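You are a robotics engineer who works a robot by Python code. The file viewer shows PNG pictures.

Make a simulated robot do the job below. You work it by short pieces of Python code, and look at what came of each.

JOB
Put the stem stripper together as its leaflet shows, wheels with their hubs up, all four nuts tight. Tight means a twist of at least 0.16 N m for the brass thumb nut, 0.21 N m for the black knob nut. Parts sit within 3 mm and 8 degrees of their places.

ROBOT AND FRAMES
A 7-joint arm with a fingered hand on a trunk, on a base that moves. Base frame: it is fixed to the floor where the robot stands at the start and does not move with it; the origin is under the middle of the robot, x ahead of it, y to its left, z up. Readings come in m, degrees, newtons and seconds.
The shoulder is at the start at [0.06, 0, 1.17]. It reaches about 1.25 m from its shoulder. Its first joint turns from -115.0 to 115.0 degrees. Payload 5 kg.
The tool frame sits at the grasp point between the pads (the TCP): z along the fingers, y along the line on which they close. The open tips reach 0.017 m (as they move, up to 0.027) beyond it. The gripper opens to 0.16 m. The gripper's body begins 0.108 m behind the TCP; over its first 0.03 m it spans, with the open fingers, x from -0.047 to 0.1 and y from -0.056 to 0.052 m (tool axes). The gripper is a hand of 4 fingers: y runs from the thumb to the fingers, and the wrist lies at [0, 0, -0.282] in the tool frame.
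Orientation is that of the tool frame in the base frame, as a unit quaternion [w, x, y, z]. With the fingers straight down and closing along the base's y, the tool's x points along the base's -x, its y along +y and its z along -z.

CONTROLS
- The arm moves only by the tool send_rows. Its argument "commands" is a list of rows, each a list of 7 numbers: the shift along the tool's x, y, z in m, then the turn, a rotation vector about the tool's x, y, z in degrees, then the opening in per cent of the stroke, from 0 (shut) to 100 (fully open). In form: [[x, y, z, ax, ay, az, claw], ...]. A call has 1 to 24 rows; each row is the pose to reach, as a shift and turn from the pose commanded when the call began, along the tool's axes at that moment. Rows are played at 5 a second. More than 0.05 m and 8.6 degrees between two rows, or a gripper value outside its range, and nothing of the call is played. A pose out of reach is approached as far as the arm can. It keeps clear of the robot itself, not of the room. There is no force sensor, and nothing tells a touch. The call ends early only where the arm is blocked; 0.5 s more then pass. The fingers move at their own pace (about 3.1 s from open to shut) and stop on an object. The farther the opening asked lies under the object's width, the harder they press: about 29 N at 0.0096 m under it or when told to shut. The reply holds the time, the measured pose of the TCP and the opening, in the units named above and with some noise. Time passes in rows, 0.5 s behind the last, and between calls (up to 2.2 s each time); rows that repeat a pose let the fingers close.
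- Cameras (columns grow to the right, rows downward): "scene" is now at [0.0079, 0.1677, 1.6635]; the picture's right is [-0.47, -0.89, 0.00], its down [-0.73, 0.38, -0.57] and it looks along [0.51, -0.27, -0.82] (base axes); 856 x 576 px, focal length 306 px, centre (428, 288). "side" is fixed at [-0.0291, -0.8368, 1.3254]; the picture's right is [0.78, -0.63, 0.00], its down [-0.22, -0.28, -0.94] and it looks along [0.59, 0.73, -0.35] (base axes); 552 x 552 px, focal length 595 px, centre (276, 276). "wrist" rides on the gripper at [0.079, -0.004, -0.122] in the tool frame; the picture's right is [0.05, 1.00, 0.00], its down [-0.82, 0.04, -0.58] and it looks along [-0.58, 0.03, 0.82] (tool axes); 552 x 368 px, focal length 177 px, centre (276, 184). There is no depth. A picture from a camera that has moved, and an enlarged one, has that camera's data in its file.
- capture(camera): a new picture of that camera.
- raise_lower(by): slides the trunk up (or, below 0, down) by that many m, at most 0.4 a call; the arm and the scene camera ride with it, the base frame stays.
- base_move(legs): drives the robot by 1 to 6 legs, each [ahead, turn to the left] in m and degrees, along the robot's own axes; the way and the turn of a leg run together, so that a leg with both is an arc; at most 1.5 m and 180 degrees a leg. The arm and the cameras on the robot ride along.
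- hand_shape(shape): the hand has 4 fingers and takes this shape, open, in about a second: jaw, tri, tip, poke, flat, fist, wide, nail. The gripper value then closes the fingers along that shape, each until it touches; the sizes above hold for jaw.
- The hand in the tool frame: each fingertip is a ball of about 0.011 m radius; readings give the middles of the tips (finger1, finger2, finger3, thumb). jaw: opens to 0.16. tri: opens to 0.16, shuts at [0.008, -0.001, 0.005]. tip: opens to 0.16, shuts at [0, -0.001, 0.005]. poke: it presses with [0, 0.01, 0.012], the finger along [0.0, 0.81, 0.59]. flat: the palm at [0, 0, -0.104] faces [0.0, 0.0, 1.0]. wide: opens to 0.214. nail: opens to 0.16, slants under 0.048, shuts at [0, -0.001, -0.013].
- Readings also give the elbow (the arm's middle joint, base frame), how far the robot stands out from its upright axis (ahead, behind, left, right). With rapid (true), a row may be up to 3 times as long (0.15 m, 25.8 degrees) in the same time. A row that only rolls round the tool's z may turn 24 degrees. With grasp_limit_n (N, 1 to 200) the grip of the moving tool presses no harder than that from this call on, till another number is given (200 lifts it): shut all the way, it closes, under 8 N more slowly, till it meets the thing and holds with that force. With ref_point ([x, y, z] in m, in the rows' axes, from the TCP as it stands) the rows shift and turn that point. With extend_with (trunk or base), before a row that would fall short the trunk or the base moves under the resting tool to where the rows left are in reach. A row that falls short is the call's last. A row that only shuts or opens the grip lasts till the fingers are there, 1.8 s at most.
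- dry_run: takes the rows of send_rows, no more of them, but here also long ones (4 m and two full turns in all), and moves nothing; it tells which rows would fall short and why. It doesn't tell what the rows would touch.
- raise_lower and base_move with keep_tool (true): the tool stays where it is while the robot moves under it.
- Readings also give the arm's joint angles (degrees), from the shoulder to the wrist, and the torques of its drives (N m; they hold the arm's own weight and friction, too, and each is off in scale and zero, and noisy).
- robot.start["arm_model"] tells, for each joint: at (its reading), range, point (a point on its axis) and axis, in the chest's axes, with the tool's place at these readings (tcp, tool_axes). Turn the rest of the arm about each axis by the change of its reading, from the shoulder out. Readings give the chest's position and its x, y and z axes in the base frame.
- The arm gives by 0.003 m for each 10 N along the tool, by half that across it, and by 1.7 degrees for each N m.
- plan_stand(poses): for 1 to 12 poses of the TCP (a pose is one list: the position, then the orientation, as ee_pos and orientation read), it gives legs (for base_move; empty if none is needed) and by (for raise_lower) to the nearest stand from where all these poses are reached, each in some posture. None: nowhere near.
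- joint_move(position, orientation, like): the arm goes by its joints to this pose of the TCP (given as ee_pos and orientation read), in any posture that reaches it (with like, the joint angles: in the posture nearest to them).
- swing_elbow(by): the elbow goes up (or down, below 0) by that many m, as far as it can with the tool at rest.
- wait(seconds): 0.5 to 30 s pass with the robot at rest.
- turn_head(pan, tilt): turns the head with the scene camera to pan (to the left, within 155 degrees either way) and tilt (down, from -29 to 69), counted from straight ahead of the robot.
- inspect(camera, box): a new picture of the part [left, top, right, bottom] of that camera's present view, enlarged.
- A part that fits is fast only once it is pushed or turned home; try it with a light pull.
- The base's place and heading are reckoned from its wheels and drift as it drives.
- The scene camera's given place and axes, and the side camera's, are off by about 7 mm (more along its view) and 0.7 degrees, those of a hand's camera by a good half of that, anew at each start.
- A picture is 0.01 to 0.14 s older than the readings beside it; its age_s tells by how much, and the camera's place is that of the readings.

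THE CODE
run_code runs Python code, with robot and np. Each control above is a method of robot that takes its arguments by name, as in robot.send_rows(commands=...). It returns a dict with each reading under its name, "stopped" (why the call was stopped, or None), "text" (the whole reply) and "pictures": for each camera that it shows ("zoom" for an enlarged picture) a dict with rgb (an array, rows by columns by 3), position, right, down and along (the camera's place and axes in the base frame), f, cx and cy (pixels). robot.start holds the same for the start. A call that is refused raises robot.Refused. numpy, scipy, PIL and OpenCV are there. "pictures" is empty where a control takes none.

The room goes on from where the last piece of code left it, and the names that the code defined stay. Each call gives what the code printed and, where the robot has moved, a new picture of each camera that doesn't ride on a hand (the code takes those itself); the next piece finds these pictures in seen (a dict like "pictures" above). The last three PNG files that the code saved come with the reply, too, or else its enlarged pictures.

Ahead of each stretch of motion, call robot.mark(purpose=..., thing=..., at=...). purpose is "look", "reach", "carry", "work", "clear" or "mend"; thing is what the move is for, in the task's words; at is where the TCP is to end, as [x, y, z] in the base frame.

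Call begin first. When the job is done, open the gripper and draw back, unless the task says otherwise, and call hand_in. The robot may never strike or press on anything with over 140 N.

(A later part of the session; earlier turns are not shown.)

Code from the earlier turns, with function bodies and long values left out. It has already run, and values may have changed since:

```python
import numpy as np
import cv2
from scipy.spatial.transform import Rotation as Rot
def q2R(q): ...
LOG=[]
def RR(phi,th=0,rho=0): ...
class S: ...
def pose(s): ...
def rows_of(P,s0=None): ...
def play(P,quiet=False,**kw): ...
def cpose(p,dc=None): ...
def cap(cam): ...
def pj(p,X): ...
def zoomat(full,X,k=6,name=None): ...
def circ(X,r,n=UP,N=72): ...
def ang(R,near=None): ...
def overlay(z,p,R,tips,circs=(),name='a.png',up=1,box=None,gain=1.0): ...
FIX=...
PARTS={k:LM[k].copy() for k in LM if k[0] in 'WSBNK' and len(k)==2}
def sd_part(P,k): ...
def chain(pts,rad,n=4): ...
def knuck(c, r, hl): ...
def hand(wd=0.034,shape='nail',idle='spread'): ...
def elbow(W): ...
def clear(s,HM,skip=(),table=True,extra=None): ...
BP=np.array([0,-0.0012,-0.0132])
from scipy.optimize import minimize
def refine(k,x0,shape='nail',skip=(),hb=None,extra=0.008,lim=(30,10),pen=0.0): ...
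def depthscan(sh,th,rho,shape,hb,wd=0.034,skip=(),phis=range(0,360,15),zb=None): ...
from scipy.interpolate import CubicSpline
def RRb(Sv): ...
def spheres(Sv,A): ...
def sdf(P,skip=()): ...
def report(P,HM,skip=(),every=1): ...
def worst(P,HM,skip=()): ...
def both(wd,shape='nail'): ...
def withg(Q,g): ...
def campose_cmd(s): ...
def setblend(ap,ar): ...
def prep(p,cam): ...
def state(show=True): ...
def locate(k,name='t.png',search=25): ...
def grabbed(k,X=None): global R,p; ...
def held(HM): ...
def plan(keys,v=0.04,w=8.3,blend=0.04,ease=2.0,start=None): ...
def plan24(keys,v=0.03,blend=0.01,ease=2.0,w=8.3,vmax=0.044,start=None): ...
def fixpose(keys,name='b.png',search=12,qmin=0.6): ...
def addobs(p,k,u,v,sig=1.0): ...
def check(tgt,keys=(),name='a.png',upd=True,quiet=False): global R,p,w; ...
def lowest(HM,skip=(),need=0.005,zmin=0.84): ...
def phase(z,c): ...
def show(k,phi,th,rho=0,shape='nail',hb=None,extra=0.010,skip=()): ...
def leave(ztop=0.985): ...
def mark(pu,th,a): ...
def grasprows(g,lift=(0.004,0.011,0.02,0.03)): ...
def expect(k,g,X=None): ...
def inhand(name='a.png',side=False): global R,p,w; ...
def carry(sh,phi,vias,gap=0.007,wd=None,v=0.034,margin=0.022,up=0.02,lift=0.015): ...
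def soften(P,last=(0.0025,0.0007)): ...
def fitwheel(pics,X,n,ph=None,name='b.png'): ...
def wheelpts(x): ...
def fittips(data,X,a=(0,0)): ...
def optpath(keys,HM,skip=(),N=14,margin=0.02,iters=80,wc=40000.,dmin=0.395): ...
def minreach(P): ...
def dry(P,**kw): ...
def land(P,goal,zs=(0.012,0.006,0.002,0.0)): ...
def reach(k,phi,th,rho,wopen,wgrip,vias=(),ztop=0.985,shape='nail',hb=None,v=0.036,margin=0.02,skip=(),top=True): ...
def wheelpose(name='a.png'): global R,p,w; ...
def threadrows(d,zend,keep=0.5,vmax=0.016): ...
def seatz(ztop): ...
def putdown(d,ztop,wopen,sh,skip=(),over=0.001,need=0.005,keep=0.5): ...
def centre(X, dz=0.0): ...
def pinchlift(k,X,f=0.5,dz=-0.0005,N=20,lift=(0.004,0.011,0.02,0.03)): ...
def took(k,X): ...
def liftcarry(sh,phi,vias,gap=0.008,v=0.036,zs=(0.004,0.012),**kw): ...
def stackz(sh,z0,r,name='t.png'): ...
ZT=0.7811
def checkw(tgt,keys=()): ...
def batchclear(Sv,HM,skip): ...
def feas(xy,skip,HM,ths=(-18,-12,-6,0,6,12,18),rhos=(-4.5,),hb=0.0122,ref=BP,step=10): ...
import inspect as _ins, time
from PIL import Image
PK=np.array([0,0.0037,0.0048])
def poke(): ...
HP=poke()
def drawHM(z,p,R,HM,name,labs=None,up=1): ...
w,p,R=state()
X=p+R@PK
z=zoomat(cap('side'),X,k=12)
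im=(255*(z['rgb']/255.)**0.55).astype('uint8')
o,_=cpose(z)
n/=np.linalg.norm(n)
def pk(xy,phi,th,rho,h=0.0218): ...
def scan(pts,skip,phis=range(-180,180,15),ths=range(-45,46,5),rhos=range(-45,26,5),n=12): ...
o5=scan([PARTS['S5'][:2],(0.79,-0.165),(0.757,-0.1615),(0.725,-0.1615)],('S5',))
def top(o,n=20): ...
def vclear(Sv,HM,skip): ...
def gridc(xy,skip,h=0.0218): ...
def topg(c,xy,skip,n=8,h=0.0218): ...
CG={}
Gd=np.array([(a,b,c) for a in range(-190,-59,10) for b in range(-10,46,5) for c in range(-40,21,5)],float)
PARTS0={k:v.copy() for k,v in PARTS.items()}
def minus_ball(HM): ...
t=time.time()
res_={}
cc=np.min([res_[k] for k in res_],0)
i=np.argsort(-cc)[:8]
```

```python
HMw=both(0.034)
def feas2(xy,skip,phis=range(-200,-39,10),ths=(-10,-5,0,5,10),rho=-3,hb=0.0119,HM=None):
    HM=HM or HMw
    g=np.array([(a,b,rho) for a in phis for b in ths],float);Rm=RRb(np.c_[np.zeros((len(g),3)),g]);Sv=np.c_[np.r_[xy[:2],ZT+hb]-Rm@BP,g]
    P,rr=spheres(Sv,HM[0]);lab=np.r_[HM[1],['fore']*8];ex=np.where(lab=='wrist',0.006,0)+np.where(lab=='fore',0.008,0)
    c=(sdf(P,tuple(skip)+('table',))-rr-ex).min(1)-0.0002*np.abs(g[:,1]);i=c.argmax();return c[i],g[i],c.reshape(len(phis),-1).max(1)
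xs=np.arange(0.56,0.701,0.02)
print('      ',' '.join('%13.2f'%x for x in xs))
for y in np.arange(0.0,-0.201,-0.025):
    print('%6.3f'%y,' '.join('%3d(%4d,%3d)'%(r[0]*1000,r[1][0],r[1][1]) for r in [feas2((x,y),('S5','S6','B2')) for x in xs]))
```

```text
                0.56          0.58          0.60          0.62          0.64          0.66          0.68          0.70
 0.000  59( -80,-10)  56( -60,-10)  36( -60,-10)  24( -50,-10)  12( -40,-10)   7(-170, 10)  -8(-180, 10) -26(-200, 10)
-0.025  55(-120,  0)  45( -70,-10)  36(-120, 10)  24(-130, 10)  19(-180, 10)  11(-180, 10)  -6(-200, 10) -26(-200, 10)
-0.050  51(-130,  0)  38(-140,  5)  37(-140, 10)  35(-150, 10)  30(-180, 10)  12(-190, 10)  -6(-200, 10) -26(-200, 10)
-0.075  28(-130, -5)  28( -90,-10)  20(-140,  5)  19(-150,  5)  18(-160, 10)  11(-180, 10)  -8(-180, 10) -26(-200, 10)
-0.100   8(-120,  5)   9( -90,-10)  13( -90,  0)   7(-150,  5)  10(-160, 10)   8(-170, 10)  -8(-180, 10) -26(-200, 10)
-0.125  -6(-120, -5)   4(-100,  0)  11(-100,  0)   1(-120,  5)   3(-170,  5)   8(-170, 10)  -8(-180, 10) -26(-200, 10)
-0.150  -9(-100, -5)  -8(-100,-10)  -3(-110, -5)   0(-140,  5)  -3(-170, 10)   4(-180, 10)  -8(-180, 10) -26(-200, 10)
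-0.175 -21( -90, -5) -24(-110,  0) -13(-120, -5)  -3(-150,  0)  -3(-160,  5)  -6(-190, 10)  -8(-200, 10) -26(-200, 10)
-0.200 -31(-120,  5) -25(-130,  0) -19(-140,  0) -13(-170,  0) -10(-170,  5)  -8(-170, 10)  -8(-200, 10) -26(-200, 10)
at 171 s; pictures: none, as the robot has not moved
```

```python
def to6(D,h): return np.c_[np.c_[D[:,:2],np.full(len(D),ZT+h)]-RRb(np.c_[D[:,2:],D[:,2:]])@PK,D[:,2:]]
DISC=np.array([np.r_[q,0.004] for q in circ(np.array([0,0,-0.0165]),0.008,N=10)])
def optdrag(keys,HM,skip,h=0.0218,N=8,margin=0.016,iters=120,wc=40000.,fixxy=False,disc=True,fix0=False):
    keys=np.array(keys,float);U=np.array([1,1,0.002,0.003,0.003]);A,lab=HM;lab2=np.r_[lab,['fore']*8]
    cs=np.r_[0,np.cumsum(np.linalg.norm(np.diff(keys[:,:2],axis=0),axis=1))];t=np.linspace(0,cs[-1],N);Q0=np.array([np.interp(t,cs,keys[:,j]) for j in range(5)]).T*U
    M=3*(N-1)+1;B=CubicSpline(np.arange(N),np.eye(N),bc_type='natural')(np.linspace(0,N-1,M));sk=tuple(skip)+('table',)
    free=np.ones((N,5),bool);free[[0,-1],:2]=False
    if fixxy: free[:,:2]=False
    if fix0: free[0]=False
    ex=np.where(lab2=='wrist',0.006,0)+np.where(lab2=='fore',0.004,0);nt=(lab2!='thumb')
    if disc: ex=np.r_[ex,np.zeros(len(DISC))];nt=np.r_[nt,np.zeros(len(DISC),bool)]
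    def sp(D):
        P,rr=spheres(to6(D,h),A)
        if disc: P=np.concatenate([P,np.c_[D[:,:2],np.full(len(D),ZT+0.0218)][:,None]+DISC[None,:,:3]],1);rr=np.r_[rr,DISC[:,3]]
        return P,rr
    def sd(P,ntm): return np.minimum(sdf(P,sk),np.where(ntm,P[...,2]-ZT,1))
    def f(x):
        Q=Q0.copy();Q[free]=x;D=(B@Q)/U;P,rr=sp(D);NT=np.broadcast_to(nt,P.shape[:2]);v=np.maximum(margin+ex-(sd(P,NT)-rr),0);c=wc*100*(v**3).sum()/M;g=np.zeros((M,5));m=v>0;Fv=np.zeros_like(P)
        if m.any():
            Pm=P[m];d0=sd(Pm,NT[m]);gr=np.stack([(sd(Pm+1e-4*e,NT[m])-d0)/1e-4 for e in np.eye(3)],-1);Fv[m]=-3*wc*100/M*(v[m]**2)[:,None]*gr
        for j in range(5):
            D2=D.copy();D2[:,j]+=1e-5/U[j];g[:,j]=(Fv*(sp(D2)[0]-P)).sum((1,2))/1e-5
        G_=B.T@g;d1=np.diff(Q,axis=0);d2=np.diff(Q,2,axis=0);k1=N;k2=N*3.
        c+=k1*(d1**2).sum()+k2*(d2**2).sum();G_[1:]+=2*k1*d1;G_[:-1]-=2*k1*d1;G_[2:]+=2*k2*d2;G_[1:-1]-=4*k2*d2;G_[:-2]+=2*k2*d2
        return c,G_[free]
    s=minimize(f,Q0[free],jac=True,method='L-BFGS-B',options=dict(maxiter=iters));Q=Q0.copy();Q[free]=s.x;D=(B@Q)/U
    return D
np.set_printoptions(suppress=True,precision=4,linewidth=160)
for b2 in [(0.688,-0.19),(0.66,-0.145),(0.60,-0.115)]:
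    PARTS['B2']=np.r_[b2,0.8062];print('=== B2 at',b2)
    r_=feas2(b2,('B2','S5','S6'),ths=range(-20,21,5),hb=0.02,HM=both(0.034));print('pinch',r_[:2])
    D=optdrag([[0.8153,-0.1835,-140,28,-20],[0.76,-0.178,-120,30,-10],[0.705,-0.155,-150,25,0],[0.67,-0.10,-170,20,0],[0.64,-0.05,-170,15,0]],HP,('S5',))
    print(D[::3].round(3));worst(to6(D,0.0218),HP,('S5',))
PARTS['B2']=PARTS0['B2'].copy()
```

```text
=== B2 at (0.688, -0.19)
pinch (np.float64(-0.0043548226633143535), array([-200.,   15.,   -3.]))
[[   0.815   -0.184 -136.272   25.972  -22.442]
 [   0.79    -0.179 -127.474   28.888  -20.928]
 [   0.755   -0.169 -115.326   30.814  -23.021]
 [   0.724   -0.179 -119.945   24.625   -6.049]
 [   0.678   -0.107 -159.796    2.603   35.871]
 [   0.651   -0.082 -165.438    1.404   30.544]
 [   0.643   -0.063 -171.377    1.743   32.721]
 [   0.64    -0.05  -172.108    4.777   30.654]]
rows 22 worst [('shelf', -11, 'wrist', 9.3), ('base', -1, 'f1', 9.7), ('leaf', 0, 'wrist', 9.7), ('W3', 4, 'cam', 10.0), ('poL', 5, 'cam', 10.7)]
=== B2 at (0.66, -0.145)
pinch (np.float64(0.0075083265107800945), array([-180.,   10.,   -3.]))
[[   0.815   -0.184 -135.64    26.359  -19.78 ]
 [   0.804   -0.191 -131.535   27.745  -21.443]
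 [   0.783   -0.167 -124.728   30.48   -22.151]
 [   0.719   -0.165 -141.613   25.275  -13.311]
 [   0.662   -0.068 -166.608    5.073   26.612]
 [   0.648   -0.041 -169.042    6.133   26.644]
 [   0.643   -0.039 -170.661   10.993   17.07 ]
 [   0.64    -0.05  -169.02    18.043   -1.423]]
rows 22 worst [('W3', -6, 'cam', 9.3), ('shelf', -6, 'wrist', 9.3), ('poL', 1, 'cam', 10.3), ('tray', 5, 'thumb', 9.3), ('B2', 6, 'thumb', 10.7)]
=== B2 at (0.6, -0.115)
pinch (np.float64(0.012260561458410806), array([-100.,    0.,   -3.]))
[[   0.815   -0.184 -127.768   28.348  -17.166]
 [   0.8     -0.174 -131.875   29.375  -17.766]
 [   0.782   -0.169 -141.645   29.386  -17.791]
 [   0.762   -0.167 -174.075   28.442  -19.851]
 [   0.731   -0.17  -204.119   22.056  -13.243]
 [   0.701   -0.159 -203.504   17.25    -6.783]
 [   0.678   -0.111 -199.515   14.575    0.505]
 [   0.64    -0.05  -197.821   12.66     7.888]]
rows 22 worst [('W3', 7, 'cam', 9.7), ('plate', 11, 'thumb', 8.3), ('tray', 11, 'f1', 9.0), ('W5', 11, 'cam', 9.3), ('base', 12, 'thumb', 17.3)]
at 171 s; pictures: none, as the robot has not moved
```

```python
src=_ins.getsource(optdrag).replace("M=3*(N-1)+1","M=4*(N-1)+1").replace("k1=N;k2=N*3.","k1=N*ks;k2=N*3.*ks").replace("fix0=False):","fix0=False,ks=3.):")
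exec(src)
t=time.time()
for k0 in ([55,-35,-15],[110,-28,-25]):
    D5=optdrag([[0.8153,-0.1835]+k0,[0.79,-0.165,85,-32,-15],[0.757,-0.1615,100,-22,-28],[0.725,-0.158,105,-8,-32],[0.69,-0.135,100,5,-28],[0.60,-0.06,90,0,-10]],HP,('S5',),N=12,margin=0.013)
    print(D5[::4].round(3));worst(to6(D5,0.0218),HP,('S5',));print(time.time()-t)
```

```text
[[  0.815  -0.184  52.587 -33.865   4.341]
 [  0.792  -0.162  70.088 -34.297  -1.572]
 [  0.736  -0.165  83.296 -28.863 -10.953]
 [  0.72   -0.169  82.908 -23.573 -15.637]
 [  0.716  -0.168  78.978 -17.469 -17.128]
 [  0.712  -0.163  74.482 -11.459 -16.94 ]
 [  0.698  -0.152  73.477  -6.735 -16.855]
 [  0.68   -0.138  75.689  -3.089 -16.802]
 [  0.66   -0.12   79.133   0.142 -16.696]
 [  0.64   -0.101  82.764   2.922 -16.276]
 [  0.62   -0.081  85.78    5.098 -15.655]
 [  0.6    -0.06   88.228   6.957 -15.181]]
rows 45 worst [('B2', 2, 'thumb', 5.0), ('plate', 5, 'f3', 5.3), ('tray', 6, 'thumb', 5.0), ('spR', 7, 'f1', 2.3), ('shelf', 9, 'fore', 4.0)]
16.559685707092285
[[  0.815  -0.184  52.625 -33.916   4.128]
 [  0.792  -0.163  69.961 -34.396  -1.698]
 [  0.737  -0.165  82.622 -28.953 -10.904]
 [  0.72   -0.168  81.865 -24.047 -15.239]
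 [  0.716  -0.168  77.891 -18.234 -16.669]
 [  0.711  -0.163  73.352 -12.456 -16.404]
 [  0.697  -0.152  72.677  -7.755 -16.251]
 [  0.679  -0.137  75.132  -3.953 -16.104]
 [  0.659  -0.119  78.584  -0.645 -16.153]
 [  0.639  -0.1    82.03    2.178 -16.133]
 [  0.619  -0.08   85.346   4.681 -16.014]
 [  0.6    -0.06   88.548   6.831 -15.978]]
rows 45 worst [('B2', 2, 'thumb', 5.0), ('plate', 5, 'f3', 5.7), ('tray', 6, 'thumb', 5.3), ('spR', 7, 'f1', 2.3), ('shelf', 9, 'fore', 4.0)]
29.71714949607849
at 171 s; pictures: none, as the robot has not moved
```

```python
def smoothxy(pts,n=200):
    pts=np.array(pts,float);cs=np.r_[0,np.cumsum(np.linalg.norm(np.diff(pts[:,:2],axis=0),axis=1))]
    from scipy.interpolate import PchipInterpolator
    return PchipInterpolator(cs,pts)(np.linspace(0,cs[-1],n))
t=time.time()
K5=smoothxy([[0.8153,-0.1835,55,-35,-5],[0.80,-0.169,70,-34,-8],[0.78,-0.1622,85,-32,-12],[0.757,-0.1615,95,-28,-18],[0.725,-0.1605,90,-20,-22],[0.70,-0.150,80,-8,-22],[0.66,-0.115,80,0,-16]])
for ks in (1.,):
    D5=optdrag(K5,HP,('S5',),N=12,margin=0.012,fixxy=True,ks=ks)
    for d in D5[::3]: print(d.round(3),[(round(float(o[0])*1000,1),o[1],str(o[2])) for o in clear(to6(d[None],0.0218)[0],minus_ball(HP),skip=('S5',))[:4]])
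    print(time.time()-t)
```

```text
[  0.815  -0.184  51.348 -29.867   8.061] [(8.8, 'spR', 'f1'), (9.4, 'S6', 'f3'), (10.8, 'plate', 'f3'), (11.4, 'B2', 'thumb')]
[  0.807  -0.174  53.808 -31.58    7.833] [(7.6, 'plate', 'f3'), (9.6, 'B2', 'thumb'), (11.0, 'spR', 'f1'), (12.6, 'shelf', 'fore')]
[  0.797  -0.167  59.502 -31.695   8.026] [(6.5, 'spR', 'f1'), (6.8, 'plate', 'f3'), (8.5, 'B2', 'thumb'), (11.3, 'shelf', 'fore')]
[  0.786  -0.163  67.457 -31.111   7.067] [(4.4, 'B2', 'thumb'), (6.4, 'plate', 'f3'), (9.4, 'shelf', 'fore'), (9.6, 'tray', 'thumb')]
[  0.774  -0.162  75.929 -31.24    1.871] [(2.9, 'B2', 'thumb'), (5.0, 'plate', 'f3'), (8.1, 'shelf', 'fore'), (8.7, 'tray', 'thumb')]
[  0.762  -0.162  85.72  -31.248  -8.63 ] [(5.3, 'B2', 'thumb'), (7.2, 'tray', 'thumb'), (9.2, 'plate', 'f3'), (11.1, 'shelf', 'fore')]
[  0.75   -0.161  95.643 -28.44  -16.689] [(7.6, 'B2', 'f3'), (8.0, 'tray', 'thumb'), (14.4, 'shelf', 'fore'), (16.8, 'plate', 'f3')]
[  0.737  -0.161  99.341 -24.589 -20.26 ] [(10.5, 'tray', 'thumb'), (11.6, 'B2', 'f3'), (16.3, 'shelf', 'wrist'), (22.0, 'plate', 'f3')]
[  0.725  -0.161  93.325 -21.025 -20.905] [(10.9, 'tray', 'thumb'), (16.4, 'B2', 'f3'), (17.1, 'shelf', 'wrist'), (20.2, 'base', 'thumb')]
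[  0.714  -0.157  83.21  -15.09  -18.688] [(11.1, 'base', 'thumb'), (14.4, 'tray', 'thumb'), (21.5, 'shelf', 'wrist'), (23.3, 'W3', 'palm')]
[  0.703  -0.152  74.655 -10.162 -16.88 ] [(12.8, 'base', 'thumb'), (21.2, 'tray', 'thumb'), (25.7, 'shelf', 'wrist'), (27.9, 'poL', 'palm')]
[  0.692  -0.145  69.102  -7.066 -16.145] [(24.6, 'base', 'thumb'), (28.1, 'poL', 'palm'), (28.3, 'tray', 'f1'), (29.4, 'shelf', 'wrist')]
[  0.683  -0.138  65.402  -4.63  -15.556] [(27.7, 'tray', 'f1'), (31.3, 'base', 'f3'), (31.8, 'shelf', 'wrist'), (36.0, 'poL', 'palm')]
[  0.673  -0.13   62.618  -2.757 -15.171] [(23.7, 'base', 'f3'), (27.9, 'tray', 'f1'), (34.5, 'shelf', 'wrist'), (39.5, 'poL', 'palm')]
[  0.665  -0.121  60.398  -1.204 -14.895] [(21.9, 'base', 'f3'), (28.3, 'tray', 'f1'), (36.9, 'shelf', 'wrist'), (43.1, 'leaf', 'wrist')]
11.944462060928345
at 171 s; pictures: none, as the robot has not moved
```

```python
for shp,hb in(('nail',0.0215),('nail',0.023),('tip',0.017),('tip',0.019)):
    for x0 in([70,-26,-8],[265,28,-8],[100,-26,-8]):
        refine('B2',x0,shape=shp,skip=('S5','S6'),hb=hb,lim=(32,10))
for l in LOG:
    if 'ee_pos' in l and np.linalg.norm(np.array(l['ee_pos'])[:2]-[0.691,-0.19])<0.015 and l['ee_pos'][2]<0.81: print(l['time'],l['ee_pos'],ang(q2R(l['orientation'])),l['grip_width'],l['elbow'])
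print([(round(l['time']),np.round(l['elbow'],2).tolist(),np.round(l['ee_pos'],2).tolist()) for l in LOG[-8:]])
```

```text
B2 nail [ 73.1 -29.7 -10. ] [(4.8, 'plate', 'f2'), (5.2, 'spR', 'f1'), (14.0, 'wall', 'f1'), (18.4, 'table', 'f3')]
B2 nail [270.   31.8  -9.9] [(-3.3, 'base', 'f3'), (12.1, 'leaf', 'fore'), (13.0, 'plate', 'f2'), (13.7, 'shelf', 'fore')]
B2 nail [ 97.8 -28.4  -9.7] [(2.8, 'spR', 'f1'), (4.3, 'plate', 'thumb'), (8.9, 'wall', 'f3'), (18.0, 'shelf', 'fore')]
B2 nail [ 72.8 -30.1 -10. ] [(5.9, 'plate', 'f2'), (6.0, 'spR', 'f1'), (14.2, 'wall', 'f1'), (19.6, 'table', 'f3')]
B2 nail [270.   31.3  -9.5] [(-3.4, 'base', 'f3'), (11.7, 'leaf', 'fore'), (13.9, 'plate', 'f2'), (14.2, 'shelf', 'fore')]
B2 nail [ 97.9 -28.4  -9.8] [(2.8, 'spR', 'f3'), (4.6, 'plate', 'thumb'), (9.0, 'wall', 'f3'), (18.5, 'shelf', 'fore')]
B2 tip [ 75.2 -28.9  -9.9] [(8.5, 'plate', 'f2'), (8.5, 'spR', 'f1'), (18.4, 'wall', 'f1'), (27.1, 'shelf', 'fore')]
B2 tip [272.2  32.   -9.7] [(1.6, 'base', 'f3'), (9.7, 'plate', 'thumb'), (16.7, 'leaf', 'fore'), (23.3, 'shelf', 'fore')]
B2 tip [ 99.7 -24.9  -7.3] [(3.8, 'spR', 'f1'), (4.0, 'plate', 'thumb'), (9.0, 'wall', 'f3'), (19.5, 'shelf', 'fore')]
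B2 tip [ 75.1 -29.9  -9.9] [(9.5, 'plate', 'f2'), (9.6, 'spR', 'f1'), (18.6, 'wall', 'f1'), (30.0, 'tray', 'thumb')]
B2 tip [273.1  32.   -9.2] [(2.0, 'base', 'f3'), (11.4, 'plate', 'thumb'), (17.0, 'leaf', 'fore'), (24.0, 'shelf', 'fore')]
B2 tip [100.4 -23.6 -10. ] [(4.4, 'spR', 'f3'), (4.4, 'plate', 'thumb'), (10.2, 'wall', 'f3'), (19.6, 'shelf', 'fore')]
37.1 [0.6963, -0.1908, 0.7897] [ 48.6325 -11.7868 -10.013 ] 0.0182 [0.4349, -0.1187, 1.4812]
[(151, [0.21, -0.37, 1.48], [0.55, -0.33, 0.9]), (156, [0.45, -0.08, 1.47], [0.64, 0.06, 0.78]), (158, [0.45, -0.09, 1.47], [0.64, 0.06, 0.78]), (159, [0.43, -0.09, 1.49], [0.64, 0.06, 0.81]), (163, [0.16, -0.37, 1.5], [0.55, -0.26, 0.98]), (167, [0.19, -0.38, 1.46], [0.55, -0.26, 0.9]), (169, [0.16, -0.34, 1.52], [0.53, -0.21, 1.04]), (171, [0.16, -0.34, 1.52], [0.53, -0.21, 1.04])]
at 171 s; pictures: none, as the robot has not moved
```

```python
xs=np.arange(0.56,0.681,0.02)
print('      ',' '.join('%13.2f'%x for x in xs))
for y in np.arange(0.025,-0.151,-0.025):
    print('%6.3f'%y,' '.join('%3d(%4d,%3d)'%(r[0]*1000,r[1][0],r[1][1]) for r in [feas2((x,y),('S5','S6'),phis=range(-20,121,10)) for x in xs]))
t=time.time()
K6=smoothxy([[0.8411,-0.255,45,-25,5],[0.825,-0.215,48,-28,6],[0.812,-0.182,51,-30,8],[0.797,-0.165,60,-31,7],[0.78,-0.1605,72,-31,3]])
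D6=optdrag(K6,HP,('S5','S6'),N=7,margin=0.014,fixxy=True,ks=1)
for d in D6[::3]: print(d.round(3),[(round(float(o[0])*1000,1),o[1],str(o[2])) for o in clear(to6(d[None],0.0218)[0],minus_ball(HP),skip=('S5','S6'))[:4]])
```

```text
0.56          0.58          0.60          0.62          0.64          0.66          0.68
 0.025  35(  50,  0)  32( -20,-10)  33(   0, -5)  32(  10,-10)  25(   0,-10)  11(   0,-10)  -8(   0,-10)
 0.000  43(  40,  0)  34(  30,  0)  30(  20,  0)  28(  10, -5)  31(   0,-10)  11(   0,-10)  -8(   0,-10)
-0.025  31(  50,  0)  20(  40,  0)  13(  30,  0)   8(  20,  0)  11( -10,-10)   8( -10,-10)  -8(   0,-10)
-0.050  26(  60,  0)  15(  50,  0)   7(  40,  0)   2(  30,  0)   5(  20, -5)   1(  10,-10)  -8(   0,-10)
-0.075  26( 120,  0)   6(  60,  0)  -2(  40,  5)  -1(  30,  0)   0(  20, -5)   0(  10,-10)  -6(  10,-10)
-0.100  24(  90,  5)   5(  90,  0)   1(  50, 10)   0(  40,  0)  -1(  30, -5)   0(  20,-10)  -6(  10,-10)
-0.125   7(  90, 10)   4(  90,  5)   0(  60, 10)  -1(  40,  0)  -6(  30,-10)  -7(  20,-10)  -8(  10,-10)
-0.150 -10(  90, 10)  -8(  90,  5)  -5(  70, 10)  -6(  70, 10)  -8(  70,  0) -11(  70,-10) -18( -10,-10)
[  0.841  -0.255  22.371 -23.175   7.472] [(13.6, 'wall', 'cam'), (17.5, 'plate', 'f3'), (19.5, 'K2', 'f3'), (25.5, 'table', 'f3')]
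[  0.836  -0.241  25.847 -23.175   8.493] [(14.3, 'wall', 'f1'), (15.1, 'plate', 'thumb'), (24.8, 'table', 'f3'), (25.5, 'leaf', 'fore')]
[  0.83   -0.227  30.201 -23.801   9.436] [(12.5, 'plate', 'thumb'), (14.8, 'wall', 'f1'), (18.5, 'spR', 'cam'), (23.0, 'leaf', 'fore')]
[  0.825  -0.213  35.64  -24.928   9.778] [(13.5, 'plate', 'f3'), (14.4, 'spR', 'cam'), (15.1, 'wall', 'f1'), (20.1, 'leaf', 'fore')]
[  0.819  -0.199  41.466 -26.289   9.871] [(12.2, 'plate', 'f3'), (13.9, 'spR', 'cam'), (15.2, 'B2', 'thumb'), (15.3, 'wall', 'f1')]
[  0.814  -0.186  46.953 -28.243  10.609] [(9.9, 'spR', 'f1'), (10.1, 'plate', 'f3'), (11.5, 'B2', 'thumb'), (15.7, 'shelf', 'fore')]
[  0.806  -0.173  53.987 -31.358   8.62 ] [(7.5, 'plate', 'f3'), (9.5, 'spR', 'f1'), (10.2, 'B2', 'thumb'), (12.3, 'shelf', 'fore')]
[  0.795  -0.164  62.95  -33.213   6.654] [(7.3, 'plate', 'f3'), (8.0, 'spR', 'f1'), (8.1, 'B2', 'thumb'), (9.3, 'tray', 'thumb')]
[  0.78   -0.16   72.844 -32.231   7.983] [(3.9, 'B2', 'thumb'), (7.0, 'plate', 'f3'), (8.1, 'tray', 'thumb'), (10.3, 'leaf', 'fore')]
at 171 s; pictures: none, as the robot has not moved
```

```python
t=time.time()
K5=smoothxy([[0.8153,-0.1835,50,-30,8],[0.80,-0.1675,58,-32,8],[0.78,-0.1608,72,-32,4],[0.757,-0.1600,90,-30,-12],[0.725,-0.1590,93,-20,-20],[0.69,-0.146,85,-6,-17],[0.63,-0.118,85,0,-12],[0.565,-0.092,85,0,-8]])
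D5=optdrag(K5,HP,('S5',),N=17,margin=0.012,fixxy=True,ks=1)
for d in D5[::3]: print(d.round(3),[(round(float(o[0])*1000,1),o[1],str(o[2])) for o in clear(to6(d[None],0.0218)[0],HP,skip=('S5',))[:3]])
g5=to6(D5[:1],0.0218)[0];pre=g5+[0,0,0.008,0,0,0]
Q=optpath([S.s,[0.66,-0.30,1.03,-20,-8,8],[0.78,-0.24,0.90,40,-26,8],g5+[0,-0.003,0.03,0,0,0]],HP,margin=0.025,N=14,iters=150)
P=plan24(withg(np.vstack([Q,pre]),100),v=0.034,blend=0.015,ease=2.5);worst(P,HP);print(P[::2].round(3));dry(P);print(time.time()-t)
```

```text
[  0.815  -0.184  51.074 -30.331   7.887] [(9.3, 'spR', 'f1'), (9.4, 'S6', 'f3'), (10.4, 'plate', 'f3')]
[  0.807  -0.173  54.431 -32.317   7.153] [(7.4, 'plate', 'f3'), (9.7, 'B2', 'thumb'), (10.7, 'spR', 'f1')]
[  0.797  -0.166  60.933 -32.705   7.221] [(6.7, 'spR', 'f1'), (7.2, 'plate', 'f3'), (9.0, 'B2', 'thumb')]
[  0.785  -0.162  69.24  -32.222   6.146] [(4.9, 'B2', 'thumb'), (7.0, 'plate', 'f3'), (7.3, 'tray', 'thumb')]
[  0.773  -0.16   78.057 -31.981   1.182] [(3.0, 'B2', 'thumb'), (5.9, 'tray', 'thumb'), (6.4, 'plate', 'f3')]
[  0.76   -0.16   88.906 -31.28   -7.6  ] [(5.2, 'B2', 'f3'), (5.5, 'tray', 'thumb'), (11.3, 'plate', 'f3')]
[  0.747  -0.16   96.902 -29.011 -15.03 ] [(5.2, 'tray', 'thumb'), (7.0, 'B2', 'f3'), (13.0, 'shelf', 'fore')]
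[  0.734  -0.16   97.072 -25.505 -18.91 ] [(5.0, 'tray', 'thumb'), (11.2, 'B2', 'f3'), (16.0, 'shelf', 'wrist')]
[  0.722  -0.159  89.331 -21.007 -19.829] [(4.1, 'tray', 'thumb'), (16.4, 'base', 'thumb'), (16.5, 'B2', 'f3')]
[  0.709  -0.155  79.533 -14.986 -18.751] [(5.5, 'tray', 'thumb'), (7.1, 'base', 'thumb'), (21.2, 'poL', 'wrist')]
[  0.698  -0.15   73.274 -10.09  -17.761] [(13.0, 'tray', 'thumb'), (15.5, 'base', 'thumb'), (21.6, 'poL', 'palm')]
[  0.686  -0.144  70.506  -6.544 -17.133] [(22.0, 'base', 'thumb'), (22.5, 'poL', 'palm'), (23.5, 'tray', 'thumb')]
[  0.674  -0.139  68.982  -3.29  -16.345] [(24.8, 'base', 'f3'), (28.7, 'poL', 'palm'), (29.1, 'tray', 'f1')]
[  0.663  -0.134  68.486  -0.505 -15.67 ] [(15.7, 'base', 'f3'), (30.5, 'tray', 'f1'), (31.6, 'poL', 'palm')]
[  0.651  -0.128  68.59    1.827 -15.09 ] [(10.9, 'base', 'f3'), (32.0, 'poL', 'palm'), (35.1, 'tray', 'f1')]
[  0.64   -0.122  68.981   3.68  -14.583] [(12.1, 'base', 'f3'), (34.0, 'poL', 'palm'), (41.2, 'tray', 'f1')]
[  0.628  -0.117  69.464   5.059 -14.157] [(13.0, 'base', 'f3'), (36.1, 'poL', 'palm'), (41.3, 'tabL', 'thumb')]
[  0.616  -0.112  69.842   6.099 -13.773] [(11.3, 'base', 'f3'), (38.8, 'tabL', 'thumb'), (39.5, 'poL', 'palm')]
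[  0.605  -0.107  70.04    6.816 -13.372] [(13.8, 'base', 'f3'), (38.5, 'tabL', 'thumb'), (41.7, 'poL', 'palm')]
[  0.593  -0.103  70.109   7.308 -12.925] [(18.5, 'base', 'f3'), (40.6, 'tabL', 'thumb'), (45.5, 'poL', 'palm')]
[  0.581  -0.098  70.143   7.693 -12.46 ] [(23.2, 'base', 'f3'), (39.6, 'tabL', 'thumb'), (50.3, 'table', 'f1')]
[  0.569  -0.093  70.193   8.013 -12.025] [(27.7, 'base', 'f3'), (41.5, 'tabL', 'thumb'), (50.1, 'table', 'f1')]
rows 21 worst [('S5', 7, 'thumb', 20.0), ('spR', 9, 'f1', 20.0), ('B2', 16, 'thumb', 20.0), ('wall', 16, 'f1', 19.0), ('leaf', 20, 'fore', 19.0)]
[[  0.538  -0.212   1.043 -83.469   2.642  -4.603 100.   ]
 [  0.56   -0.229   1.029 -71.774  -0.091  -1.573 100.   ]
 [  0.588  -0.247   1.009 -56.899  -3.579   2.26  100.   ]
 [  0.617  -0.263   0.988 -42.202  -7.078   5.939 100.   ]
 [  0.645  -0.276   0.965 -27.639 -10.664   9.346 100.   ]
 [  0.673  -0.282   0.939 -13.093 -14.471  12.164 100.   ]
 [  0.704  -0.276   0.912   1.83  -18.491  13.489 100.   ]
 [  0.736  -0.258   0.885  17.262 -22.526  13.247 100.   ]
 [  0.772  -0.227   0.861  33.415 -26.357  11.138 100.   ]
 [  0.808  -0.19    0.839  49.616 -30.006   8.167 100.   ]
 [  0.811  -0.184   0.815  51.074 -30.331   7.887 100.   ]]
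21 rows; min reach 0.57 ; every row is in reach
32.00880455970764
at 171 s; pictures: scene, side
```

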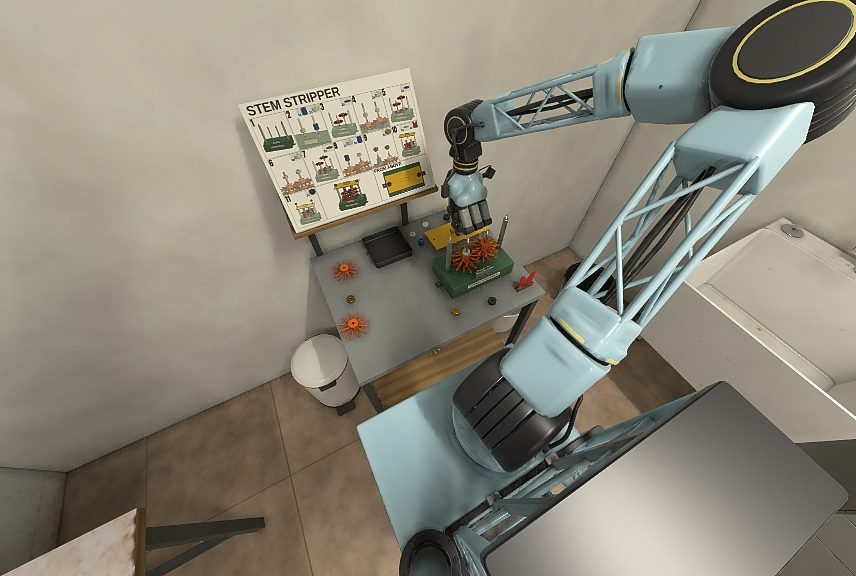

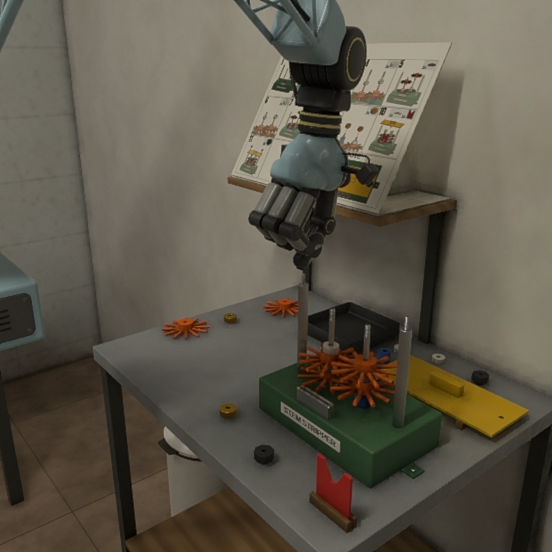

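```python
S.ep=np.zeros(3);S.eR=np.eye(3)
mark('reach','white spacer under the shelf',g5)
r=play(P)
w,p,R=state();print(r['fingertips'],r['joint angles'],r['joint torques'],r['elbow'])
Xb=p+R@PK;print('ball',Xb,'S5',PARTS['S5'])
z=zoomat(w,Xb,k=3);overlay(z,p,R,[[9,9,9]]*3+[PK],circs=[(PARTS['S5'],0.012),(PARTS['S5'],0.0046),(PARTS['B2'],0.012)],name='a.png',gain=1.4)
z=zoomat(cap('side'),Xb,k=6);overlay(z,p,R,[[9,9,9]]*3+[PK],circs=[(PARTS['S5'],0.012),(PARTS['B2'],0.012)],name='b.png',gain=1.5)
```

```text
t 175.3 stopped None pos [0.8116, -0.1827, 0.8153] q [-0.171, 0.862, 0.432, 0.205] w 0.0
 tips [[0.0306, 0.0146, -0.0391], [0.0001, 0.0136, -0.0391], [-0.0305, 0.0138, -0.0404], [-0.0006, 0.0006, 0.0036]]
 j [64.8, 94.6, 82.4, 84.3, 111.2, -61.9, -131.3] tq [-1.64, -50.03, 22.66, -0.79, 0.8, 0.57, -0.42] chest 1.1697 elbow [0.3108, -0.432, 1.1255]
 err mm [ 0.3085  0.9785 -0.142 ] deg [-0.2657  0.1248  0.0238]
cmd [  0.8113  -0.1837   0.8154  51.074  -30.3313   7.887 ] read-cmd mm [ 0.3  0.6 -0.2] deg [-0.26  0.11  0.04]
[[0.0306, 0.0146, -0.0391], [0.0001, 0.0136, -0.0391], [-0.0305, 0.0138, -0.0404], [-0.0006, 0.0006, 0.0036]] [64.8, 94.6, 82.4, 84.3, 111.2, -61.9, -131.3] [-1.64, -50.03, 22.66, -0.79, 0.8, 0.57, -0.42] [0.3108, -0.432, 1.1255]
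ball [ 0.8154 -0.1832  0.8108] S5 [ 0.8154 -0.1833  0.7911]
at 175 s; pictures: scene, side, a.png, b.png
```

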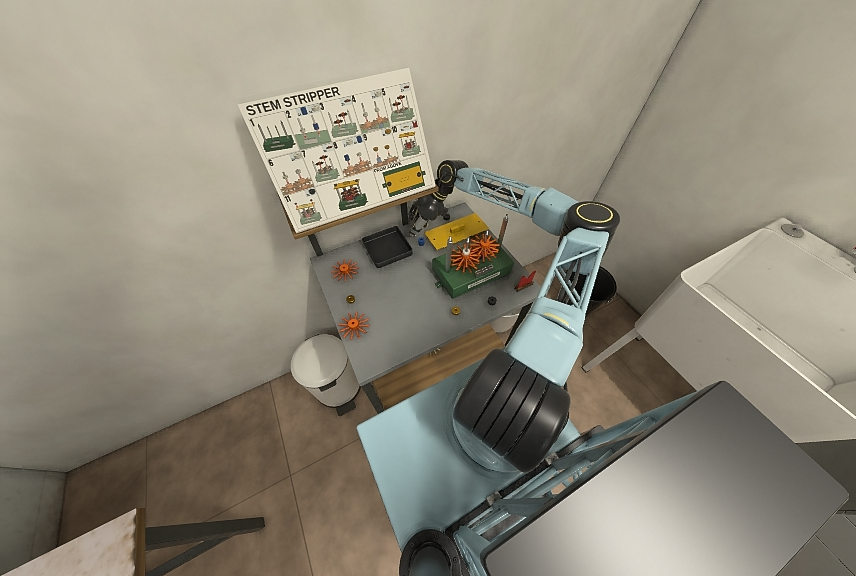

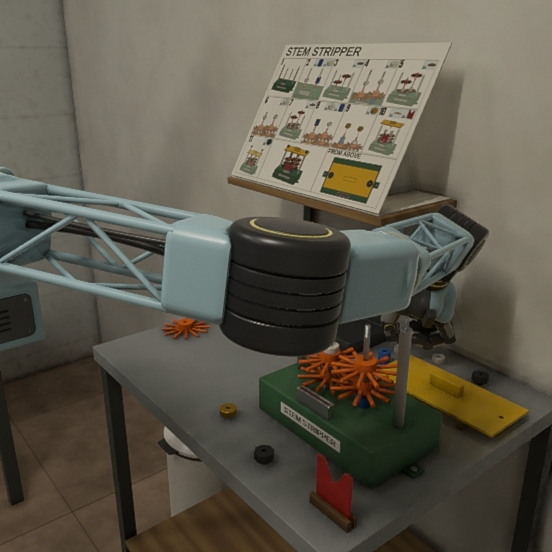

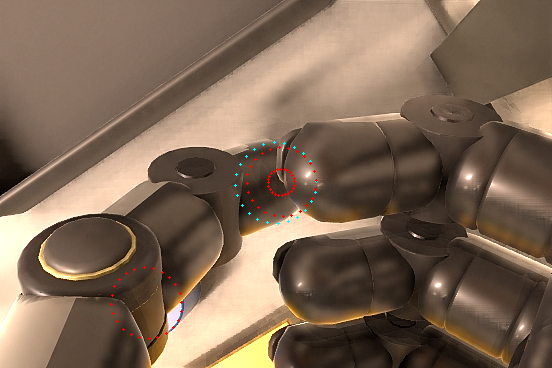

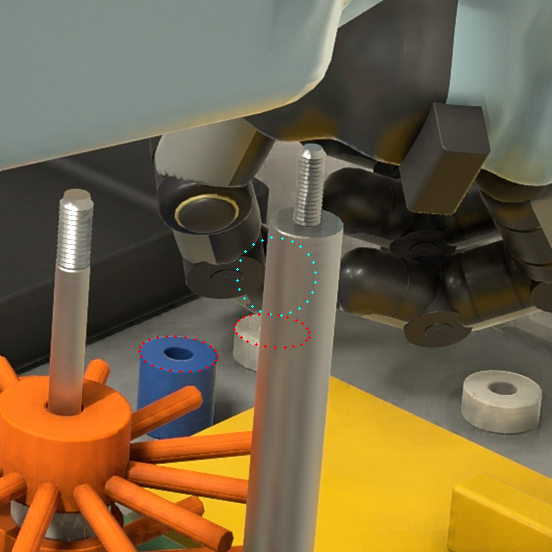

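```python
rs=[robot.capture(camera='wrist') for _ in range(6)]
print(rs[0].keys())
print(np.mean([r_['fingertips'] for r_ in rs],0),np.std([r_['fingertips'] for r_ in rs],0))
print(np.mean([r_['joint torques'] for r_ in rs],0),np.std([r_['joint torques'] for r_ in rs],0))
Pd=plan24(withg(to6(D5,0.0218),100),v=0.018,blend=0.005)
d=robot.dry_run(commands=rows_of(Pd));print(d['text'],d.keys())
print([(round(l['time']),np.round(l['joint angles']).tolist(),np.round(l['elbow'],2).tolist()) for l in LOG if 'elbow' in l][::3])
```

```text
dict_keys(['stopped', 'text', 'taken', 'pictures'])
Traceback (most recent call last):
  File "code170", line 3, in <module>
    print(np.mean([r_['fingertips'] for r_ in rs],0),np.std([r_['fingertips'] for r_ in rs],0))
                   ~~^^^^^^^^^^^^^^
KeyError: 'fingertips'
at 175 s; pictures: none, as the robot has not moved
```

```python
print(rs[0]['text'])
Pd=plan24(withg(to6(D5,0.0218),100),v=0.018,blend=0.005)
d=robot.dry_run(commands=rows_of(Pd));print(d['text'],d.keys())
for l in LOG:
    if 'elbow' in l: print(round(l['time']),np.round(l['joint angles']).astype(int).tolist(),np.round(l['elbow'],2).tolist(),np.round(l['ee_pos'],2).tolist(),np.round(ang(q2R(l['orientation']))).astype(int).tolist())
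```

```text
taken
every row is in reach
fingertips at the last pose, as now bent (base frame): [[0.578, -0.059, 0.843], [0.568, -0.087, 0.847], [0.558, -0.114, 0.852], [0.561, -0.091, 0.802]] dict_keys(['stopped', 'text', 'every row is in reach', 'fingertips at the last pose, as now bent (base frame)', 'pictures'])
1 [3, 16, 18, 108, -6, 57, -72] [0.23, 0.01, 1.64] [0.63, 0.12, 1.15] [180, 0, 0]
3 [-1, 21, 16, 128, 4, 41, -49] [0.28, 0.01, 1.62] [0.49, 0.15, 0.98] [152, -12, 0]
5 [4, 38, 18, 134, 14, 22, -48] [0.4, -0.01, 1.54] [0.43, 0.16, 0.83] [135, -20, 0]
7 [4, 43, 18, 133, 14, 18, -48] [0.43, -0.01, 1.51] [0.43, 0.17, 0.8] [135, -20, 0]
9 [4, 43, 18, 133, 14, 18, -48] [0.43, -0.01, 1.51] [0.43, 0.16, 0.8] [135, -20, 1]
10 [5, 39, 19, 134, 14, 20, -48] [0.41, -0.01, 1.53] [0.43, 0.16, 0.83] [135, -20, 0]
11 [5, 40, 19, 134, 14, 20, -48] [0.41, -0.01, 1.53] [0.43, 0.16, 0.83] [135, -20, 0]
15 [5, 40, 19, 134, 14, 20, -48] [0.41, -0.01, 1.53] [0.43, 0.16, 0.83] [135, -20, 0]
17 [-8, 42, 10, 136, 11, 8, -43] [0.42, 0.06, 1.51] [0.43, 0.16, 0.78] [138, -10, 0]
18 [-8, 42, 10, 136, 11, 8, -43] [0.41, 0.06, 1.51] [0.43, 0.16, 0.78] [138, -10, 0]
20 [-9, 38, 10, 137, 11, 11, -42] [0.39, 0.06, 1.54] [0.43, 0.16, 0.81] [138, -10, 0]
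24 [23, 23, -11, 114, 17, 50, -45] [0.27, -0.1, 1.61] [0.55, -0.26, 1.03] [90, -10, 0]
26 [23, 28, -10, 114, 16, 46, -45] [0.31, -0.11, 1.59] [0.55, -0.26, 0.97] [90, -10, 2]
27 [23, 31, -10, 115, 18, 44, -46] [0.32, -0.12, 1.58] [0.55, -0.26, 0.95] [90, -10, 2]
29 [24, 37, -8, 115, 20, 37, -49] [0.36, -0.14, 1.54] [0.55, -0.26, 0.88] [90, -10, 2]
34 [14, 44, -7, 113, 54, 15, -28] [0.43, -0.1, 1.5] [0.7, -0.19, 0.82] [49, -12, -10]
37 [17, 47, -3, 113, 56, 11, -30] [0.43, -0.12, 1.48] [0.7, -0.19, 0.79] [49, -12, -10]
43 [57, 32, 36, 114, 138, -50, 7] [0.24, -0.23, 1.57] [0.55, -0.33, 0.99] [-90, -11, -7]
44 [57, 32, 36, 114, 137, -49, 7] [0.24, -0.24, 1.57] [0.55, -0.33, 0.98] [-90, -11, -6]
47 [52, 41, 29, 115, 128, -41, 16] [0.3, -0.27, 1.52] [0.55, -0.33, 0.88] [-90, -11, -6]
52 [45, 43, 36, 142, 122, -21, -2] [0.33, -0.24, 1.51] [0.4, -0.04, 0.82] [-45, 11, 0]
56 [46, 42, 37, 142, 122, -22, -2] [0.33, -0.24, 1.51] [0.4, -0.05, 0.82] [-45, 11, 0]
60 [80, 43, 62, 117, 144, -49, 14] [0.16, -0.34, 1.52] [0.55, -0.25, 0.98] [-102, 11, 0]
62 [81, 39, 58, 126, 136, -30, 20] [0.15, -0.32, 1.54] [0.55, -0.25, 0.96] [-103, 9, 11]
65 [72, 44, 47, 126, 127, -22, 27] [0.2, -0.34, 1.51] [0.55, -0.25, 0.88] [-103, 9, 11]
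69 [20, 49, 38, 139, 105, -33, 130] [0.44, -0.11, 1.47] [0.41, 0.07, 0.79] [225, -10, -2]
71 [22, 46, 41, 140, 110, -34, 126] [0.42, -0.12, 1.5] [0.41, 0.08, 0.81] [225, -10, -2]
75 [75, 40, 58, 117, 123, -52, 28] [0.18, -0.32, 1.54] [0.55, -0.33, 0.99] [-101, -10, 1]
80 [68, 48, 48, 118, 111, -46, 38] [0.23, -0.35, 1.48] [0.55, -0.33, 0.88] [-101, -10, 1]
84 [36, 50, 26, 116, 126, -15, 113] [0.4, -0.22, 1.46] [0.66, -0.11, 0.78] [190, 10, -3]
87 [38, 48, 30, 117, 128, -18, 111] [0.38, -0.23, 1.48] [0.66, -0.11, 0.81] [190, 10, -3]
88 [37, 51, 29, 116, 124, -18, 107] [0.4, -0.23, 1.46] [0.65, -0.11, 0.78] [197, 9, -2]
91 [38, 51, 30, 116, 125, -19, 107] [0.4, -0.24, 1.45] [0.65, -0.11, 0.78] [197, 9, -3]
92 [40, 49, 32, 117, 126, -20, 106] [0.38, -0.24, 1.47] [0.65, -0.11, 0.81] [197, 9, -2]
95 [83, 49, 69, 117, 133, -54, 23] [0.15, -0.38, 1.48] [0.55, -0.26, 0.98] [-102, 9, 0]
100 [77, 56, 59, 118, 124, -46, 28] [0.19, -0.4, 1.43] [0.55, -0.26, 0.87] [-102, 9, 0]
104 [26, 49, 25, 117, 128, -18, 123] [0.43, -0.17, 1.47] [0.65, -0.04, 0.78] [186, 6, -3]
106 [27, 49, 25, 117, 128, -18, 123] [0.43, -0.17, 1.47] [0.65, -0.04, 0.78] [186, 6, -3]
108 [29, 47, 28, 118, 130, -21, 121] [0.41, -0.17, 1.48] [0.65, -0.04, 0.81] [186, 6, -3]
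112 [84, 50, 66, 112, 133, -56, 24] [0.14, -0.39, 1.48] [0.55, -0.33, 0.98] [-110, 7, -1]
116 [81, 54, 61, 113, 127, -51, 27] [0.16, -0.41, 1.45] [0.55, -0.33, 0.91] [-110, 7, -1]
120 [52, 55, 48, 132, 97, -34, 77] [0.34, -0.32, 1.43] [0.52, -0.06, 0.79] [-105, 4, 0]
122 [54, 52, 50, 132, 102, -34, 73] [0.33, -0.31, 1.45] [0.52, -0.07, 0.82] [-105, 4, 0]
125 [52, 55, 48, 132, 97, -34, 76] [0.34, -0.32, 1.43] [0.52, -0.06, 0.79] [-105, 4, 0]
128 [52, 56, 48, 131, 99, -34, 75] [0.35, -0.32, 1.43] [0.52, -0.06, 0.79] [-105, 4, -1]
131 [81, 46, 68, 118, 131, -54, 35] [0.16, -0.36, 1.5] [0.55, -0.26, 0.98] [-111, 4, -1]
136 [74, 52, 58, 119, 122, -46, 41] [0.2, -0.38, 1.46] [0.55, -0.26, 0.89] [-111, 4, -1]
141 [31, 54, 45, 130, 102, -39, 92] [0.44, -0.19, 1.44] [0.52, 0.05, 0.79] [-105, -4, -1]
142 [31, 54, 45, 130, 102, -39, 92] [0.44, -0.19, 1.44] [0.52, 0.05, 0.79] [-105, -4, -1]
147 [77, 43, 60, 114, 129, -56, 26] [0.17, -0.34, 1.52] [0.55, -0.33, 0.99] [-105, -4, -1]
151 [73, 49, 54, 115, 120, -50, 32] [0.21, -0.37, 1.48] [0.55, -0.33, 0.9] [-105, -4, -1]
156 [14, 48, 23, 118, 126, -17, 141] [0.45, -0.08, 1.47] [0.64, 0.06, 0.78] [181, 5, -3]
158 [15, 48, 23, 118, 127, -17, 140] [0.45, -0.09, 1.47] [0.64, 0.06, 0.78] [181, 5, -3]
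159 [17, 46, 26, 119, 129, -20, 138] [0.43, -0.09, 1.49] [0.64, 0.06, 0.81] [181, 5, -3]
163 [81, 47, 68, 119, 130, -53, 29] [0.16, -0.37, 1.5] [0.55, -0.26, 0.98] [-105, 5, 0]
167 [76, 52, 60, 120, 123, -47, 34] [0.19, -0.38, 1.46] [0.55, -0.26, 0.9] [-105, 5, 0]
169 [81, 44, 77, 118, 134, -65, 14] [0.16, -0.34, 1.52] [0.53, -0.21, 1.04] [-85, 3, -5]
171 [81, 44, 77, 118, 134, -65, 14] [0.16, -0.34, 1.52] [0.53, -0.21, 1.04] [-85, 3, -5]
175 [65, 95, 82, 84, 111, -62, -131] [0.31, -0.43, 1.13] [0.81, -0.18, 0.82] [51, -30, 8]
at 175 s; pictures: scene, side
```

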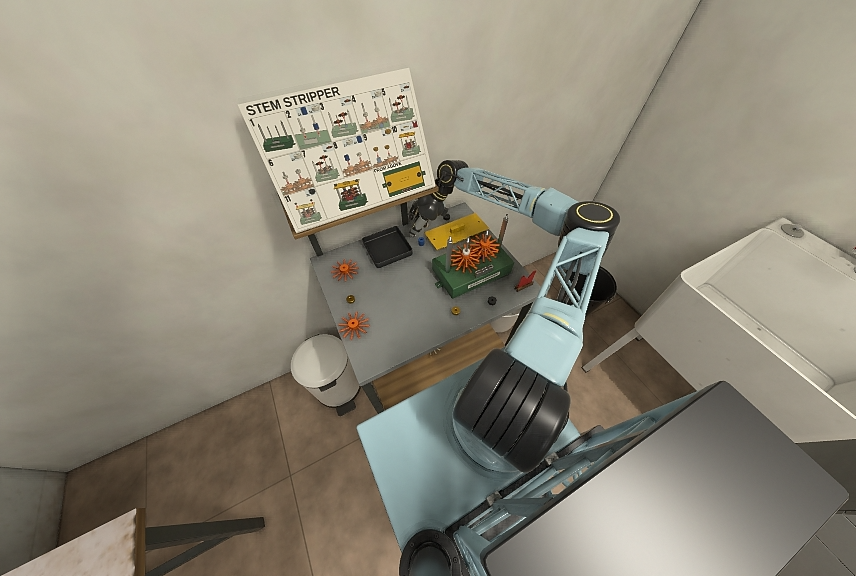

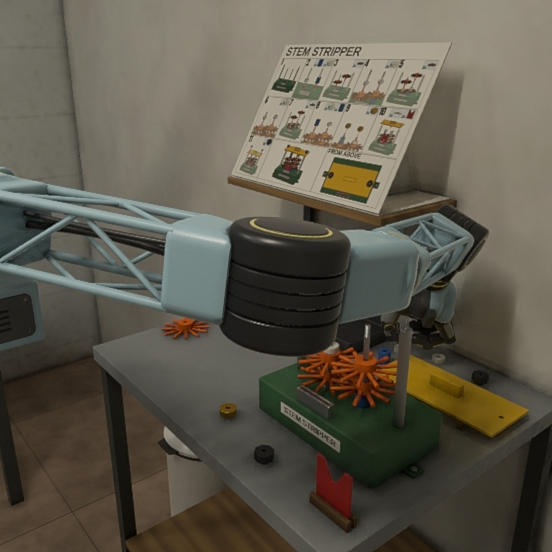

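```python
AM=robot.start['arm_model'];q0_=np.array(AM['at']);AP=np.array(AM['point']);AX=np.array(AM['axis']);AX/=np.linalg.norm(AX,axis=1)[:,None];RNG=np.array(AM['range'])
T0=np.array(AM['tool_axes']).T;T0=Rot.from_matrix(T0).as_matrix();CH=np.array([-0.0007,-0.0007,1.1705])
def fk(q):
    Rm=np.eye(3);t=np.zeros(3);pts=[];axs=[]
    for i in range(7):
        pts.append(Rm@AP[i]+t+CH);axs.append(Rm@AX[i]);Ri=Rot.from_rotvec(AX[i]*np.radians(q[i]-q0_[i])).as_matrix();t=Rm@(AP[i]-Ri@AP[i])+t;Rm=Rm@Ri
    return Rm@np.array(AM['tcp'])+t+CH,Rm@T0,np.array(pts),np.array(axs)
pp,RR_,pts,axs=fk(S.r['joint angles']);print(pp,S.r['ee_pos'],pts[3],S.r['elbow'],np.degrees(Rot.from_matrix(RR_@R.T).magnitude()))
def iksim(q,s0,P,Wt=np.ones(7),kb=0.0,qb=None,sub=4):
    q=np.array(q,float);p0,R0,_,_=fk(q);pc,Rc=pose(s0);dp=p0-pc;dR=R0@Rc.T;out=[];prev=np.array(s0[:6])
    for s in P:
        for u in np.linspace(0,1,sub+1)[1:]:
            pt,Rt=pose(prev+(s[:6]-prev)*u);pt=pt+dp;Rt=dR@Rt
            for it in range(2):
                pp,Rr,pts,axs=fk(q);J=np.vstack([np.cross(axs,pp-pts).T,axs.T]);e=np.r_[pt-pp,Rot.from_matrix(Rt@Rr.T).as_rotvec()]
                Wi=1/np.array(Wt);Jp=(Wi[:,None]*J.T)@np.linalg.inv(J@(Wi[:,None]*J.T)+1e-7*np.eye(6));dq=Jp@e
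                if kb and it==0: dq+=(np.eye(7)-Jp@J)@(np.radians(qb-q))*kb/sub
                q+=np.degrees(dq)
        prev=s[:6];out.append(q.copy())
    return np.array(out)
qa=[80.7,44.2,76.7,118.1,134.2,-65.4,14.2];sa=np.array([0.535,-0.21,1.045,-85,3,-5.]);Pa=P.copy()
print('real',S.r['joint angles'])
for kb in(0,0.01,0.03):
    qq=iksim(qa,sa,Pa,kb=kb,qb=q0_);print(kb,qq[-1].round(1),fk(qq[-1])[2][3])
print('base moved?',S.r['robot x, y, heading'])
```

```text
[ 0.8105 -0.1832  0.8164] [0.8116, -0.1827, 0.8153] [ 0.3095 -0.4324  1.1248] [0.3108, -0.432, 1.1255] 0.12723440161392274
real [64.8, 94.6, 82.4, 84.3, 111.2, -61.9, -131.3]
0 [  65.1   95.    82.6   84.4  111.   -61.9 -131.2] [ 0.3073 -0.4334  1.1218]
0.01 [  64.6   92.1   79.1   84.4  115.   -58.9 -132.6] [ 0.3112 -0.4331  1.1444]
0.03 [  63.9   88.8   75.2   84.4  119.8  -55.8 -134.6] [ 0.3165 -0.4308  1.1698]
base moved? [-0.0046, -0.002, -0.1]
at 175 s; pictures: none, as the robot has not moved
```

```python
PK=np.array([0,0.0005,0.0040])
def poke():
    Gp={}
    T=[(0,-0.040,-0.105),(0,-0.044,-0.050),(0,-0.0235,-0.0140),tuple(PK)]
    Gp['thumb']=chain(T,[0.015,0.015,0.013,0.0125])+knuck(T[1],0.015,0.018)+knuck(T[2],0.012,0.017)
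    for nme,x in(('f1',0.03),('fm',0.0),('f3',-0.03)):
        I=[(x,0.038,-0.11),(x,0.070,-0.065),(x,0.043,-0.032),(x,0.014,-0.0395)]
        Gp[nme]=chain(I,[0.013,0.013,0.0115,0.011])+knuck(I[1],0.013,0.015)+knuck(I[2],0.011,0.0145)
    A,lab=hand();m=np.isin(lab,['palm','cam','wrist'])
    return np.vstack([np.array(v) for v in Gp.values()]+[A[m]]),np.concatenate([[k]*len(v) for k,v in Gp.items()]+[lab[m]])
HP=poke()
def armsph(q):
    _,_,pts,axs=fk(q);W=pts[5];a=axs[4];L=np.linspace(0.03,0.42,14)
    return np.vstack([W-a*L[:,None],pts[3],pts[3]+axs[3]*0.04,pts[3]-axs[3]*0.04]),np.r_[np.interp(L,[0.03,0.28,0.32,0.42],[0.048,0.058,0.07,0.07]),0.075,0.07,0.07]
def armcheck(P,q=None,s0=None,every=3,verbose=True):
    qq=iksim(S.r['joint angles'] if q is None else q,S.s if s0 is None else s0,P);W={}
    for i,q in enumerate(qq):
        C,rr=armsph(q)
        for k,f in FIX.items():
            d=(f(C)-rr).min()
            if d<W.get(k,(9,))[0]: W[k]=(d,i)
    if verbose: print(' arm:',[(k,round(float(v[0])*1000),v[1]) for k,v in sorted(W.items(),key=lambda kv:kv[1][0])[:4]],'end q',qq[-1].round(0),'elbow',fk(qq[-1])[2][3].round(2),'limit margin',np.minimum(qq-RNG[:,0],RNG[:,1]-qq).min(0).round(0),'min|j6| %.0f'%np.abs(qq[:,5]).min(),'max step %.0f'%np.abs(np.diff(qq,axis=0)).max())
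    return qq
qq=armcheck(Pd)
C,rr=armsph(S.r['joint angles'])
for cam,nm_ in(('side','a.png'),('scene','b.png')):
    z=cap(cam) if cam=='side' else zoomat(cap(cam),C[6],k=3)
    im=z['rgb'].copy();o,_=cpose(z)
    for X,r_ in zip(C,rr):
        n=(X-o)/np.linalg.norm(X-o)
        for q in pj(z,circ(X,r_,n,40)): cv2.circle(im,(int(q[0]),int(q[1])),0,(255,0,0),-1)
    Image.fromarray(im).save(nm_)
z=zoomat(cap('side'),p+R@[0,0.01,-0.03],k=6);drawHM(z,p,R,HP,'t.png',labs=('thumb','f3'))
```

```text
arm: [('poR', 5, 6), ('poL', 24, 10), ('shR', 36, 7), ('shelf', 42, 5)] end q [ 63.  82.  73. 132.  72. -80. -89.] elbow [ 0.32 -0.42  1.23] limit margin [36. 56. 63. 15. 50. 35.  8.] min|j6| 54 max step 15
at 175 s; pictures: a.png, b.png, t.png
```

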